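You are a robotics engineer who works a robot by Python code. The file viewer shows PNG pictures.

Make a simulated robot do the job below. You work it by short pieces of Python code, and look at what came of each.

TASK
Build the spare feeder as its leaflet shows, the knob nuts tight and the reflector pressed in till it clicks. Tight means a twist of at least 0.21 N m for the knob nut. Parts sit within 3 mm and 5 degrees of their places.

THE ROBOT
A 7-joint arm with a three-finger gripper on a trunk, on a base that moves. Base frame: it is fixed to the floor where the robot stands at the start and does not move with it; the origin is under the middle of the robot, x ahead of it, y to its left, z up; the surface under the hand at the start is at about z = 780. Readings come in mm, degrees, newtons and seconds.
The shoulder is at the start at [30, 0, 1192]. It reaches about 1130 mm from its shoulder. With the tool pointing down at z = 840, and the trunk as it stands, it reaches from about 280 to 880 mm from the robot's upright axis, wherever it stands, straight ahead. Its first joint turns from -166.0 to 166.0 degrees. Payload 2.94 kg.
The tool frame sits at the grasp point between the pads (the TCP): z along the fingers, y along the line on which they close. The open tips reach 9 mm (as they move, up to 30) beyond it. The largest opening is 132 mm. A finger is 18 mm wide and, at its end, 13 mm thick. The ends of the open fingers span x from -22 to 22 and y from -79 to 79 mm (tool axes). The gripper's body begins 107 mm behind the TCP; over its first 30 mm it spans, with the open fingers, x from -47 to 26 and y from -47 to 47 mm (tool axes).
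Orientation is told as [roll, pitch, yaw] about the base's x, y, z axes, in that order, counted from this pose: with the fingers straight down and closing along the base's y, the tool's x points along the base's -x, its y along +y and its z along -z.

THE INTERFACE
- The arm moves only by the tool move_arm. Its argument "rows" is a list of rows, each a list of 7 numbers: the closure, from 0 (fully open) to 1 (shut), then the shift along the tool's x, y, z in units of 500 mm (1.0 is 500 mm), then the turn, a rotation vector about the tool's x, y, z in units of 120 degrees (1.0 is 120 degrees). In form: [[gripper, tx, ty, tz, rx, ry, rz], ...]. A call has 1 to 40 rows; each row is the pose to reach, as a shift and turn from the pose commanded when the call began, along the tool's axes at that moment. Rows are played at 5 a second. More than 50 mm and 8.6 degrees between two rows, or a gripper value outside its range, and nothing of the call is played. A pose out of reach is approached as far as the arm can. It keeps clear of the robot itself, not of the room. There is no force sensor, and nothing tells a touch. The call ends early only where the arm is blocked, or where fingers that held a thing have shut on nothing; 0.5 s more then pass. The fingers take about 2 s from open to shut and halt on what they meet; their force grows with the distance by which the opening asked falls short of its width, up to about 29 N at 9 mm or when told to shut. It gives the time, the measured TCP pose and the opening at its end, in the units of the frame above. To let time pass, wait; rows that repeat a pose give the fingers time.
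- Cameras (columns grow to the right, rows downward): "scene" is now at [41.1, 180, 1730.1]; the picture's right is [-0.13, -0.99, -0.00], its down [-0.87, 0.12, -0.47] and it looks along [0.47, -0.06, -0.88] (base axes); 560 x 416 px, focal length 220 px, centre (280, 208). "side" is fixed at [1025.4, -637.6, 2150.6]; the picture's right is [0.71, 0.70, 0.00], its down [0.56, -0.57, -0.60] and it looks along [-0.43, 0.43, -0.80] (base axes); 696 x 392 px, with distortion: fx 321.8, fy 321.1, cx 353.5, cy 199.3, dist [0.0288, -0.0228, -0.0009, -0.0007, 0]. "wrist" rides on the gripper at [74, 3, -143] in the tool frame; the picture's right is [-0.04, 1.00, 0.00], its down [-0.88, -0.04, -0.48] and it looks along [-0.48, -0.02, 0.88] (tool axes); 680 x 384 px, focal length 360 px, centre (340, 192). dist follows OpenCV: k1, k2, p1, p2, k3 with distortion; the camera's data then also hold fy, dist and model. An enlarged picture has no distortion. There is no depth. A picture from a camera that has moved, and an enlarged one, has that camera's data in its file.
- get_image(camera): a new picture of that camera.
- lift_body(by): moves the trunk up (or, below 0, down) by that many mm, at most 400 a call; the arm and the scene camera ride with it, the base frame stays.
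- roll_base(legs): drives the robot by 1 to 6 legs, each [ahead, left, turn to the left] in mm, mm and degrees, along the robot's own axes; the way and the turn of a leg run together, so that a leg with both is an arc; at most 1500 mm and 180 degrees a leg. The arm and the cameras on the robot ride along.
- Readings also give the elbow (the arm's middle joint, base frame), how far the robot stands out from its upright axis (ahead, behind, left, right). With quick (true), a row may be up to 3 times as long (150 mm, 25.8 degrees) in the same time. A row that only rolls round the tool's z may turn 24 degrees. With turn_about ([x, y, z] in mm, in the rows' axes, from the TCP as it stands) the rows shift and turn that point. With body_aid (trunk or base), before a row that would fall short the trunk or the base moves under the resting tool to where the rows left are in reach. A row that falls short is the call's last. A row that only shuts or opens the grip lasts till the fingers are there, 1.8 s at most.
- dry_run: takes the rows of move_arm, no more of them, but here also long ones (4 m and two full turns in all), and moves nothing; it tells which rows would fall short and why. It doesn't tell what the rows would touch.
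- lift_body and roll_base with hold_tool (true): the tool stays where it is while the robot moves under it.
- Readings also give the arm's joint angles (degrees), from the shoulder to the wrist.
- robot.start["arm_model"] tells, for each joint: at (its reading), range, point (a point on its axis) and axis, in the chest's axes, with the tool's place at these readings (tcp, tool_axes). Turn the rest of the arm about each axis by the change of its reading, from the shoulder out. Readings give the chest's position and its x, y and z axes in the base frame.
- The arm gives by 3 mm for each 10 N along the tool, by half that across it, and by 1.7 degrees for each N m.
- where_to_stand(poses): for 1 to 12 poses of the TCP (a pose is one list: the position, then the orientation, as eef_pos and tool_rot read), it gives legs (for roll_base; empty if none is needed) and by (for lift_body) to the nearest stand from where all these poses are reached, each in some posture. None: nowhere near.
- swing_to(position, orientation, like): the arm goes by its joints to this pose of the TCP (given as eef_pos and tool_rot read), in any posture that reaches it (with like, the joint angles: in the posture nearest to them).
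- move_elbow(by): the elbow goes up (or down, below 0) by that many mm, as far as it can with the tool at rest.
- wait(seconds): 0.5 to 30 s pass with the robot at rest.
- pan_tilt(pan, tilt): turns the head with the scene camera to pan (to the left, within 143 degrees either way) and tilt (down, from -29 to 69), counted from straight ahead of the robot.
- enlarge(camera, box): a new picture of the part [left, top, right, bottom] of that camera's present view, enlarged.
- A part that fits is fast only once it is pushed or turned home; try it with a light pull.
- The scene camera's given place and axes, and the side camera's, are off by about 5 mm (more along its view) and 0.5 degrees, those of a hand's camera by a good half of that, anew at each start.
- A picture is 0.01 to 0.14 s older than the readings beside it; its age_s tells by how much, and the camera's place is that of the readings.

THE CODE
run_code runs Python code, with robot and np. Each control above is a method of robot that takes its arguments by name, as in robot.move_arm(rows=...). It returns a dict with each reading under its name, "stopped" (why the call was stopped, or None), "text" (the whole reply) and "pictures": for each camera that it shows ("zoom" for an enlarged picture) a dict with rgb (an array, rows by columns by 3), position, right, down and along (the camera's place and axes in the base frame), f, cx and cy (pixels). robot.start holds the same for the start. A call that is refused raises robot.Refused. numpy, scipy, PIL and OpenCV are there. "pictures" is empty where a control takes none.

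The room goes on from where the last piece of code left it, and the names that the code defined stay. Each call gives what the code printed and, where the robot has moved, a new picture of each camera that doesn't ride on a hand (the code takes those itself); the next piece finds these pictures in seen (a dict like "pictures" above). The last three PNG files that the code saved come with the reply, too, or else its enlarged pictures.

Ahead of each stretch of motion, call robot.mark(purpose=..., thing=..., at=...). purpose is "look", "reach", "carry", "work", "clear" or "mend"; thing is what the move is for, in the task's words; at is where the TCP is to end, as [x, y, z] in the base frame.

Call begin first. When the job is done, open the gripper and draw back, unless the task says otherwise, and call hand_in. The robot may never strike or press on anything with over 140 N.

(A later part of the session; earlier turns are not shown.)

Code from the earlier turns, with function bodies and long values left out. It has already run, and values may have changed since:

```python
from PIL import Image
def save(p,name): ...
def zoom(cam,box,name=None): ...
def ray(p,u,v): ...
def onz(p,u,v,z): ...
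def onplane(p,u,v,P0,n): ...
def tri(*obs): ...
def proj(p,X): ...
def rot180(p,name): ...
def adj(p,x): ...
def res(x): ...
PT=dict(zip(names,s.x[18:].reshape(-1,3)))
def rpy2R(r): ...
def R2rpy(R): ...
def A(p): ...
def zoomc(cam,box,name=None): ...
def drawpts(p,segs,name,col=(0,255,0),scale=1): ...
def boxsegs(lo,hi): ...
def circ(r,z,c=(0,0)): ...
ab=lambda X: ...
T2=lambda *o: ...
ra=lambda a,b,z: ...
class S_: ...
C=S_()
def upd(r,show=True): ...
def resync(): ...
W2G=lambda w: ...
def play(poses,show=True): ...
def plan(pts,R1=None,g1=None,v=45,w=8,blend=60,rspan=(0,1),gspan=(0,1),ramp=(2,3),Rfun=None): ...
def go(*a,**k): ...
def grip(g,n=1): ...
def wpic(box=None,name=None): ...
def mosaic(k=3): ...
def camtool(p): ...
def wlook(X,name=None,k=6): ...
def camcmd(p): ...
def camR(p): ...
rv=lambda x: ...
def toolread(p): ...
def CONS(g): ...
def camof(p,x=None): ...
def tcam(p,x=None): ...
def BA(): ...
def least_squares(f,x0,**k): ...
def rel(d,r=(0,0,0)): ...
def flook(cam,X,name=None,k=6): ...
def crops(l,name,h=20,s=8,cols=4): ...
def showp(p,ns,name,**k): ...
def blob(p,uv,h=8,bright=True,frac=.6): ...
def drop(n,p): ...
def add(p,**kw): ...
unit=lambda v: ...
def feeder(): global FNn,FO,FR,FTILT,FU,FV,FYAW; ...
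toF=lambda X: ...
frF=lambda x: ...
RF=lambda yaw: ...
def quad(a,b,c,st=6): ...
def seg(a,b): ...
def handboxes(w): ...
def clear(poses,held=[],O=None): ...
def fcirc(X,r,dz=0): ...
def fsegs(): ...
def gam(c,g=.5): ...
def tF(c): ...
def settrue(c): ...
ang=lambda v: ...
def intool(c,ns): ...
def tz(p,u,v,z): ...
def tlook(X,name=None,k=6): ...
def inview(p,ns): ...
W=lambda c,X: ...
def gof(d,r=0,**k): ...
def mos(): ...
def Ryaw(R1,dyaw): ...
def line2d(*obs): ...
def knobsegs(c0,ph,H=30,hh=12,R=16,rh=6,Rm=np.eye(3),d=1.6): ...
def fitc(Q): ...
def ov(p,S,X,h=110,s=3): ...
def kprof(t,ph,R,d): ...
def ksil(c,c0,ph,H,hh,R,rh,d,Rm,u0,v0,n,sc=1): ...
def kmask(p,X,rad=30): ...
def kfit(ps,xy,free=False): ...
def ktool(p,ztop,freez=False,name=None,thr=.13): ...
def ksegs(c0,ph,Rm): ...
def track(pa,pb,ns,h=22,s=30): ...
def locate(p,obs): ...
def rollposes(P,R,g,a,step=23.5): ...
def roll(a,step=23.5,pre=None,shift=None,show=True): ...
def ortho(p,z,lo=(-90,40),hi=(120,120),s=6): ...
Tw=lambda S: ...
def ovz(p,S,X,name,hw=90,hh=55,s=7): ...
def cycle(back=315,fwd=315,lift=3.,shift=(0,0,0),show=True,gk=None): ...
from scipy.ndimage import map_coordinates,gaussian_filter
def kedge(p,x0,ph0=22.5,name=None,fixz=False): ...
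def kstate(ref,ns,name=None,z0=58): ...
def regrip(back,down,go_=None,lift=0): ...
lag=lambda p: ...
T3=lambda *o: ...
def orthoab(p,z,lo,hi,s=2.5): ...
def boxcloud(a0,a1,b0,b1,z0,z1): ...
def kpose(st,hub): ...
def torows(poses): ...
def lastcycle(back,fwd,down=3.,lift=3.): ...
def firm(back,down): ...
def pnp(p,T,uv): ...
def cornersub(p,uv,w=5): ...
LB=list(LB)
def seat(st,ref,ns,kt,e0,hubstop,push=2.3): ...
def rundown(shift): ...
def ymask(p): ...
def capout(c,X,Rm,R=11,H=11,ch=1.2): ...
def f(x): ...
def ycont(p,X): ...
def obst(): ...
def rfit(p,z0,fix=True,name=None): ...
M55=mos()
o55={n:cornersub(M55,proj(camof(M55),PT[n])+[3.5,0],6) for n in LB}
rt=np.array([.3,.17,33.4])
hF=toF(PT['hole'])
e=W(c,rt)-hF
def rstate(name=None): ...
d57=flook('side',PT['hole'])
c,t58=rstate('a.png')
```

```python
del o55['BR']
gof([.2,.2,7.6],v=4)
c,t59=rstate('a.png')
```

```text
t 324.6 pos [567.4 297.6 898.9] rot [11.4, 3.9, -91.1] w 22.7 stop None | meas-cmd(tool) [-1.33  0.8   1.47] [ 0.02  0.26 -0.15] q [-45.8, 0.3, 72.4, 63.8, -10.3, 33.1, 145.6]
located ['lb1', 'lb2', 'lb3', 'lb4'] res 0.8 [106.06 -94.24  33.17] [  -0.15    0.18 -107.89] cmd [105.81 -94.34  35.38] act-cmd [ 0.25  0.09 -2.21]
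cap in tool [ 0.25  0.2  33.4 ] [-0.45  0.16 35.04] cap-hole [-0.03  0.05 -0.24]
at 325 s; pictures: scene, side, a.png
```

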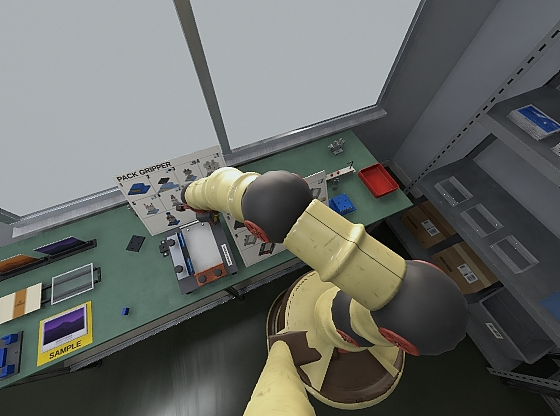

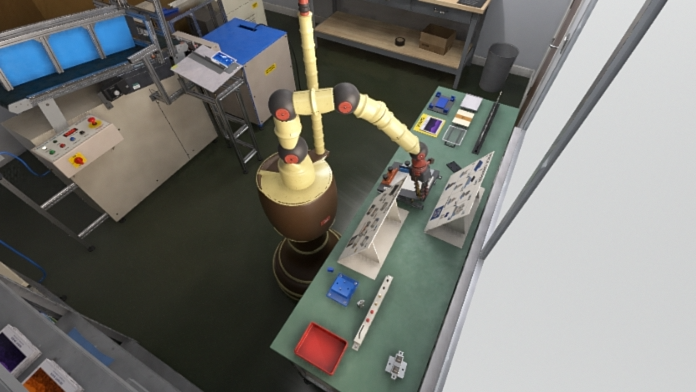

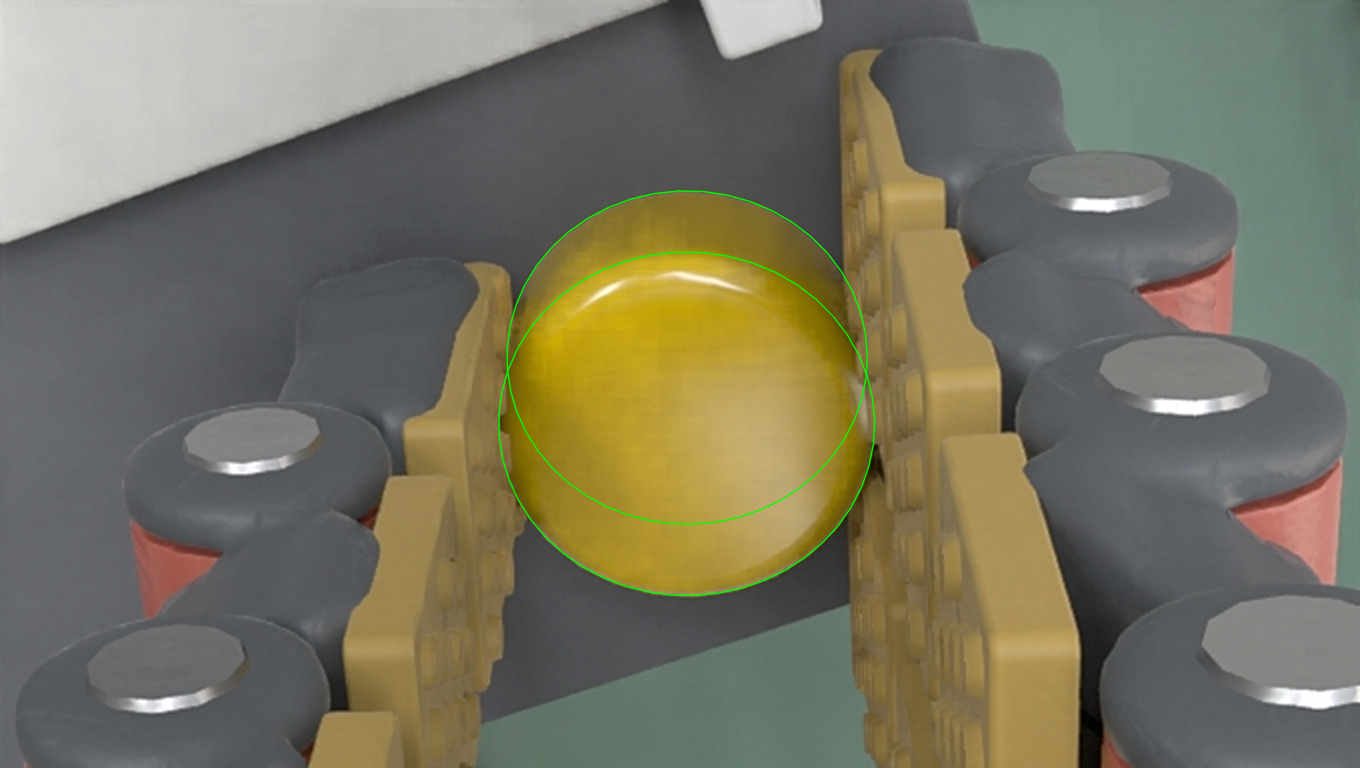

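```python
g0=C.g;C.g=W2G(32);Pe=frF([10,25,215]);Re=RF(-95)
ps=plan([C.P+FNn*50,frF([90,-15,140]),Pe],Re,g1=0.,blend=[20,40],rspan=(.3,1),gspan=(.45,1),v=36,ramp=(3,3));cl=clear(ps);print(len(ps),cl);C.g=g0
assert cl['L1'][0]>=10
robot.mark(purpose='clear',thing='reflector',at=Pe.tolist())
grip(W2G(32));play(ps)
M60=mos();Image.fromarray(M60['rgb'][:900,400:1640]).save('a.png');print(C.w)
d60=flook('side',[450,363,850],'b.png');dI=zoomc('side',[260,140,560,392],'c.png')
```

```text
11 {'L1': (12, -0.5, 1), 'L2': (95, -0.5, 5), 'feeder': (9, -0.5, 5), 'studs': (39, -0.5, 6), 'clutter': (416, -0.5, 5), 'built': (10, 0, 5), 'sheet': (9, -0.5, 5)}
t 325.7 pos [567.5 297.2 898.8] rot [11.2, 3.8, -91.3] w 31.3 stop None | meas-cmd(tool) [-1.74  0.89  1.56] [0.21 0.12 0.02] q [-45.8, 0.3, 72.4, 63.8, -10.3, 33.2, 145.5]
t 328.4 pos [ 408.3  377.4 1055.3] rot [12.0, 0.8, -78.8] w 131.4 stop None | meas-cmd(tool) [0.57 1.17 1.07] [-0.07 -0.28  0.18] q [-65.1, -13.5, 64.5, 72.0, -12.1, 49.5, 151.2]
131.4
at 328 s; pictures: scene, side, a.png, b.png, c.png
```

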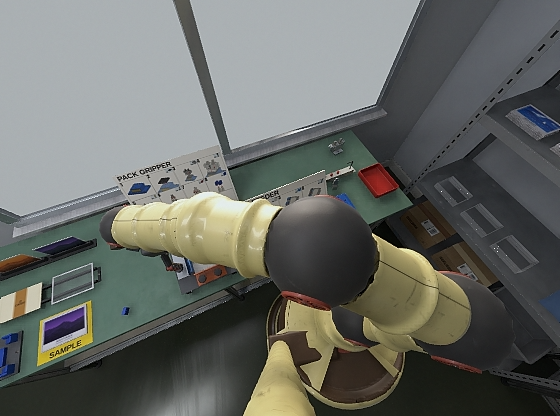

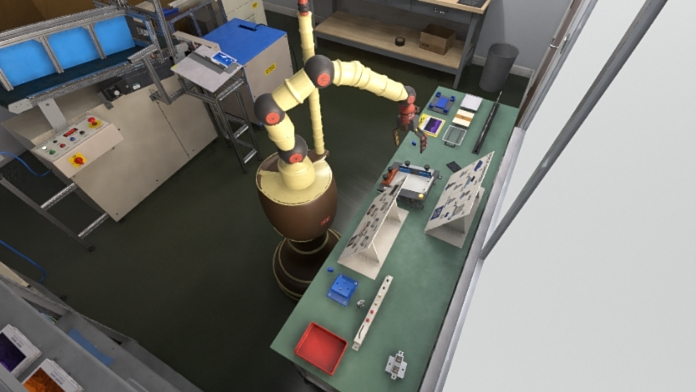

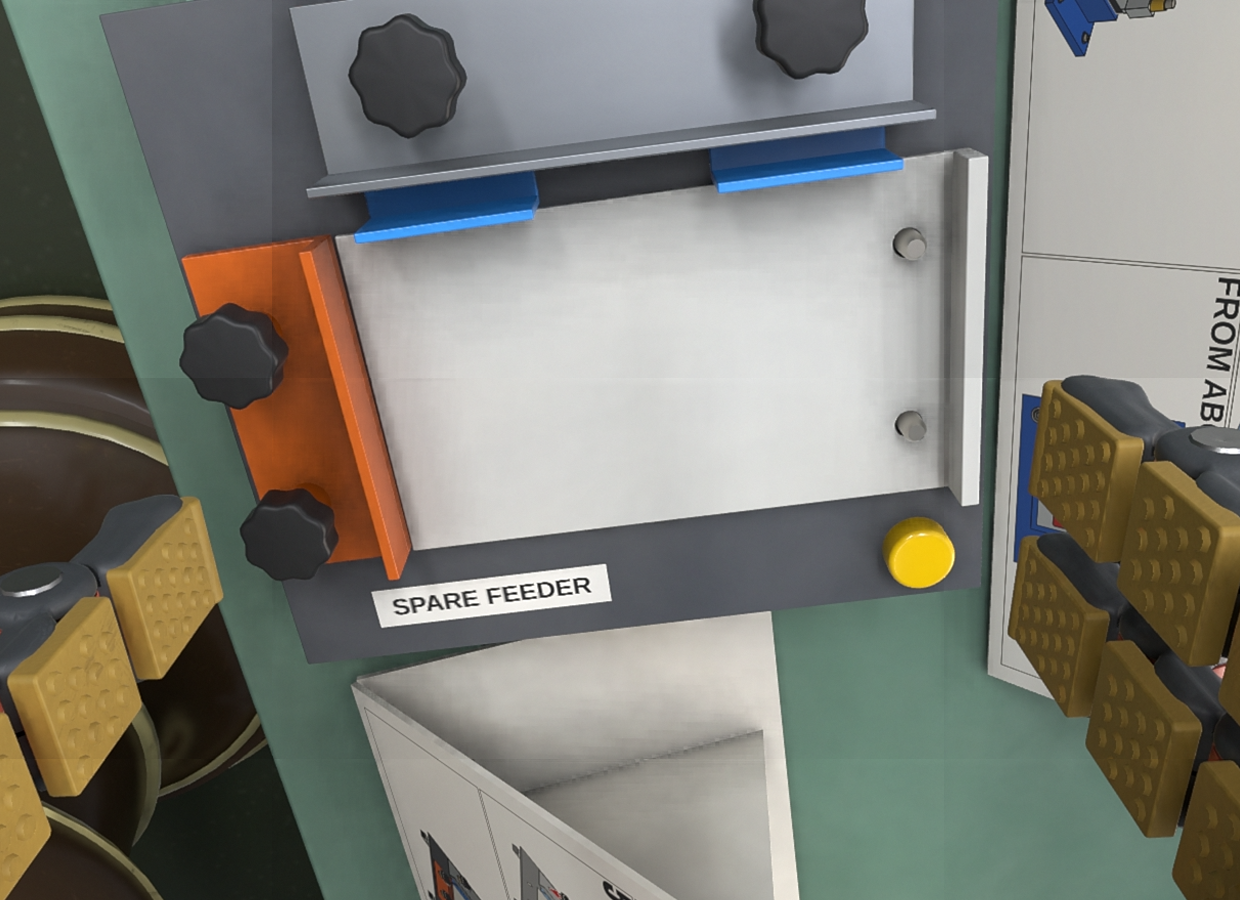

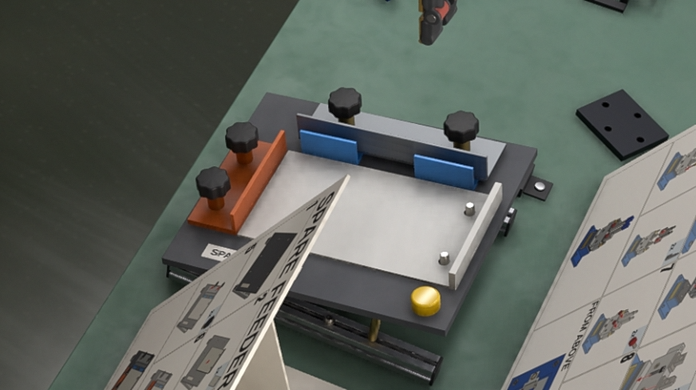

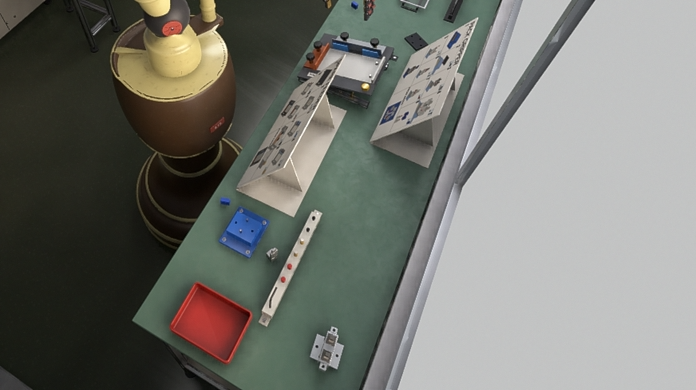

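```python
c=locate(M60,{n:cornersub(M60,proj(camof(M60),PT[n]),7) for n in LB+['BL','BR']})
def fl(name,a,b,z,nom,an):
    A_,B_=[toF(onplane(c,u+400,v,frF([0,0,z]),FNn)) for u,v in(a,b)];print(name,'off',((A_+B_)/2)[:2]-nom,'angle',round(ang(B_-A_)-an,1))
fl('shimL',(355,237),(532,214),27.6,[-38.5,46.6],0);fl('shimU',(719,187),(903,163),27.6,[71.5,46.7],0);fl('guide',(307,193),(936,114),32.8,[16.5,60.7],0)
fl('stop',(393,579),(306,251),26,[-81.5,-12.8],90);fl('sheet',(971,504),(979,157),18.8,[121.4,-12.9],90)
for n in('sL','sB1','sB2'): print(n,proj(c,frF([*toF(PT[n])[:2],39]))-[400,0])
print('cap',proj(c,PT['hole']+FNn*6)-[400,0])
a=robot.start['pictures']['side']['rgb'].astype(float);b=robot.get_image(camera='side')['pictures']['side']['rgb'].astype(float)
d=np.abs(gaussian_filter(a-b*a.mean()/b.mean(),(.7,.7,0))).max(2);Image.fromarray(np.hstack([b[60:,250:540],np.repeat(np.clip(d*4,0,255)[60:,250:540,None],3,2)]).astype(np.uint8)).resize((1160,664),3).save('a.png')
```

```text
located ['lb1', 'lb2', 'lb3', 'lb4', 'BL', 'BR'] res 0.5 [ 10.77  25.96 214.2 ] [  0.05  -0.22 -95.11] cmd [ 10.  25. 215.] act-cmd [ 0.77  0.96 -0.8 ]
shimL off [0.23 0.64] angle -0.6
shimU off [-1.07  0.2 ] angle -0.6
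guide off [-1.05  0.03] angle -1.0
stop off [0.34 1.22] angle -0.1
sheet off [-0.04 -0.14] angle -0.0
sL [403.92  78.65]
sB1 [227.84 363.13]
sB2 [285.16 543.34]
cap [918.3  553.32]
at 328 s; pictures: a.png
```

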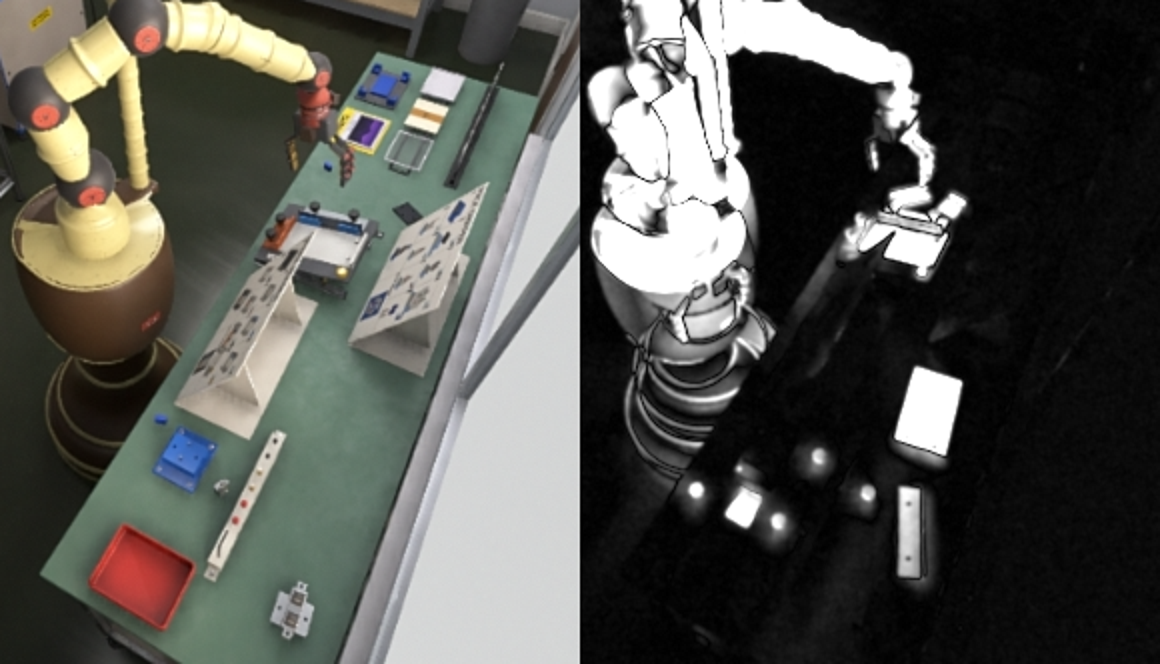

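Request:
hand_in()

```text
Handed in.
```

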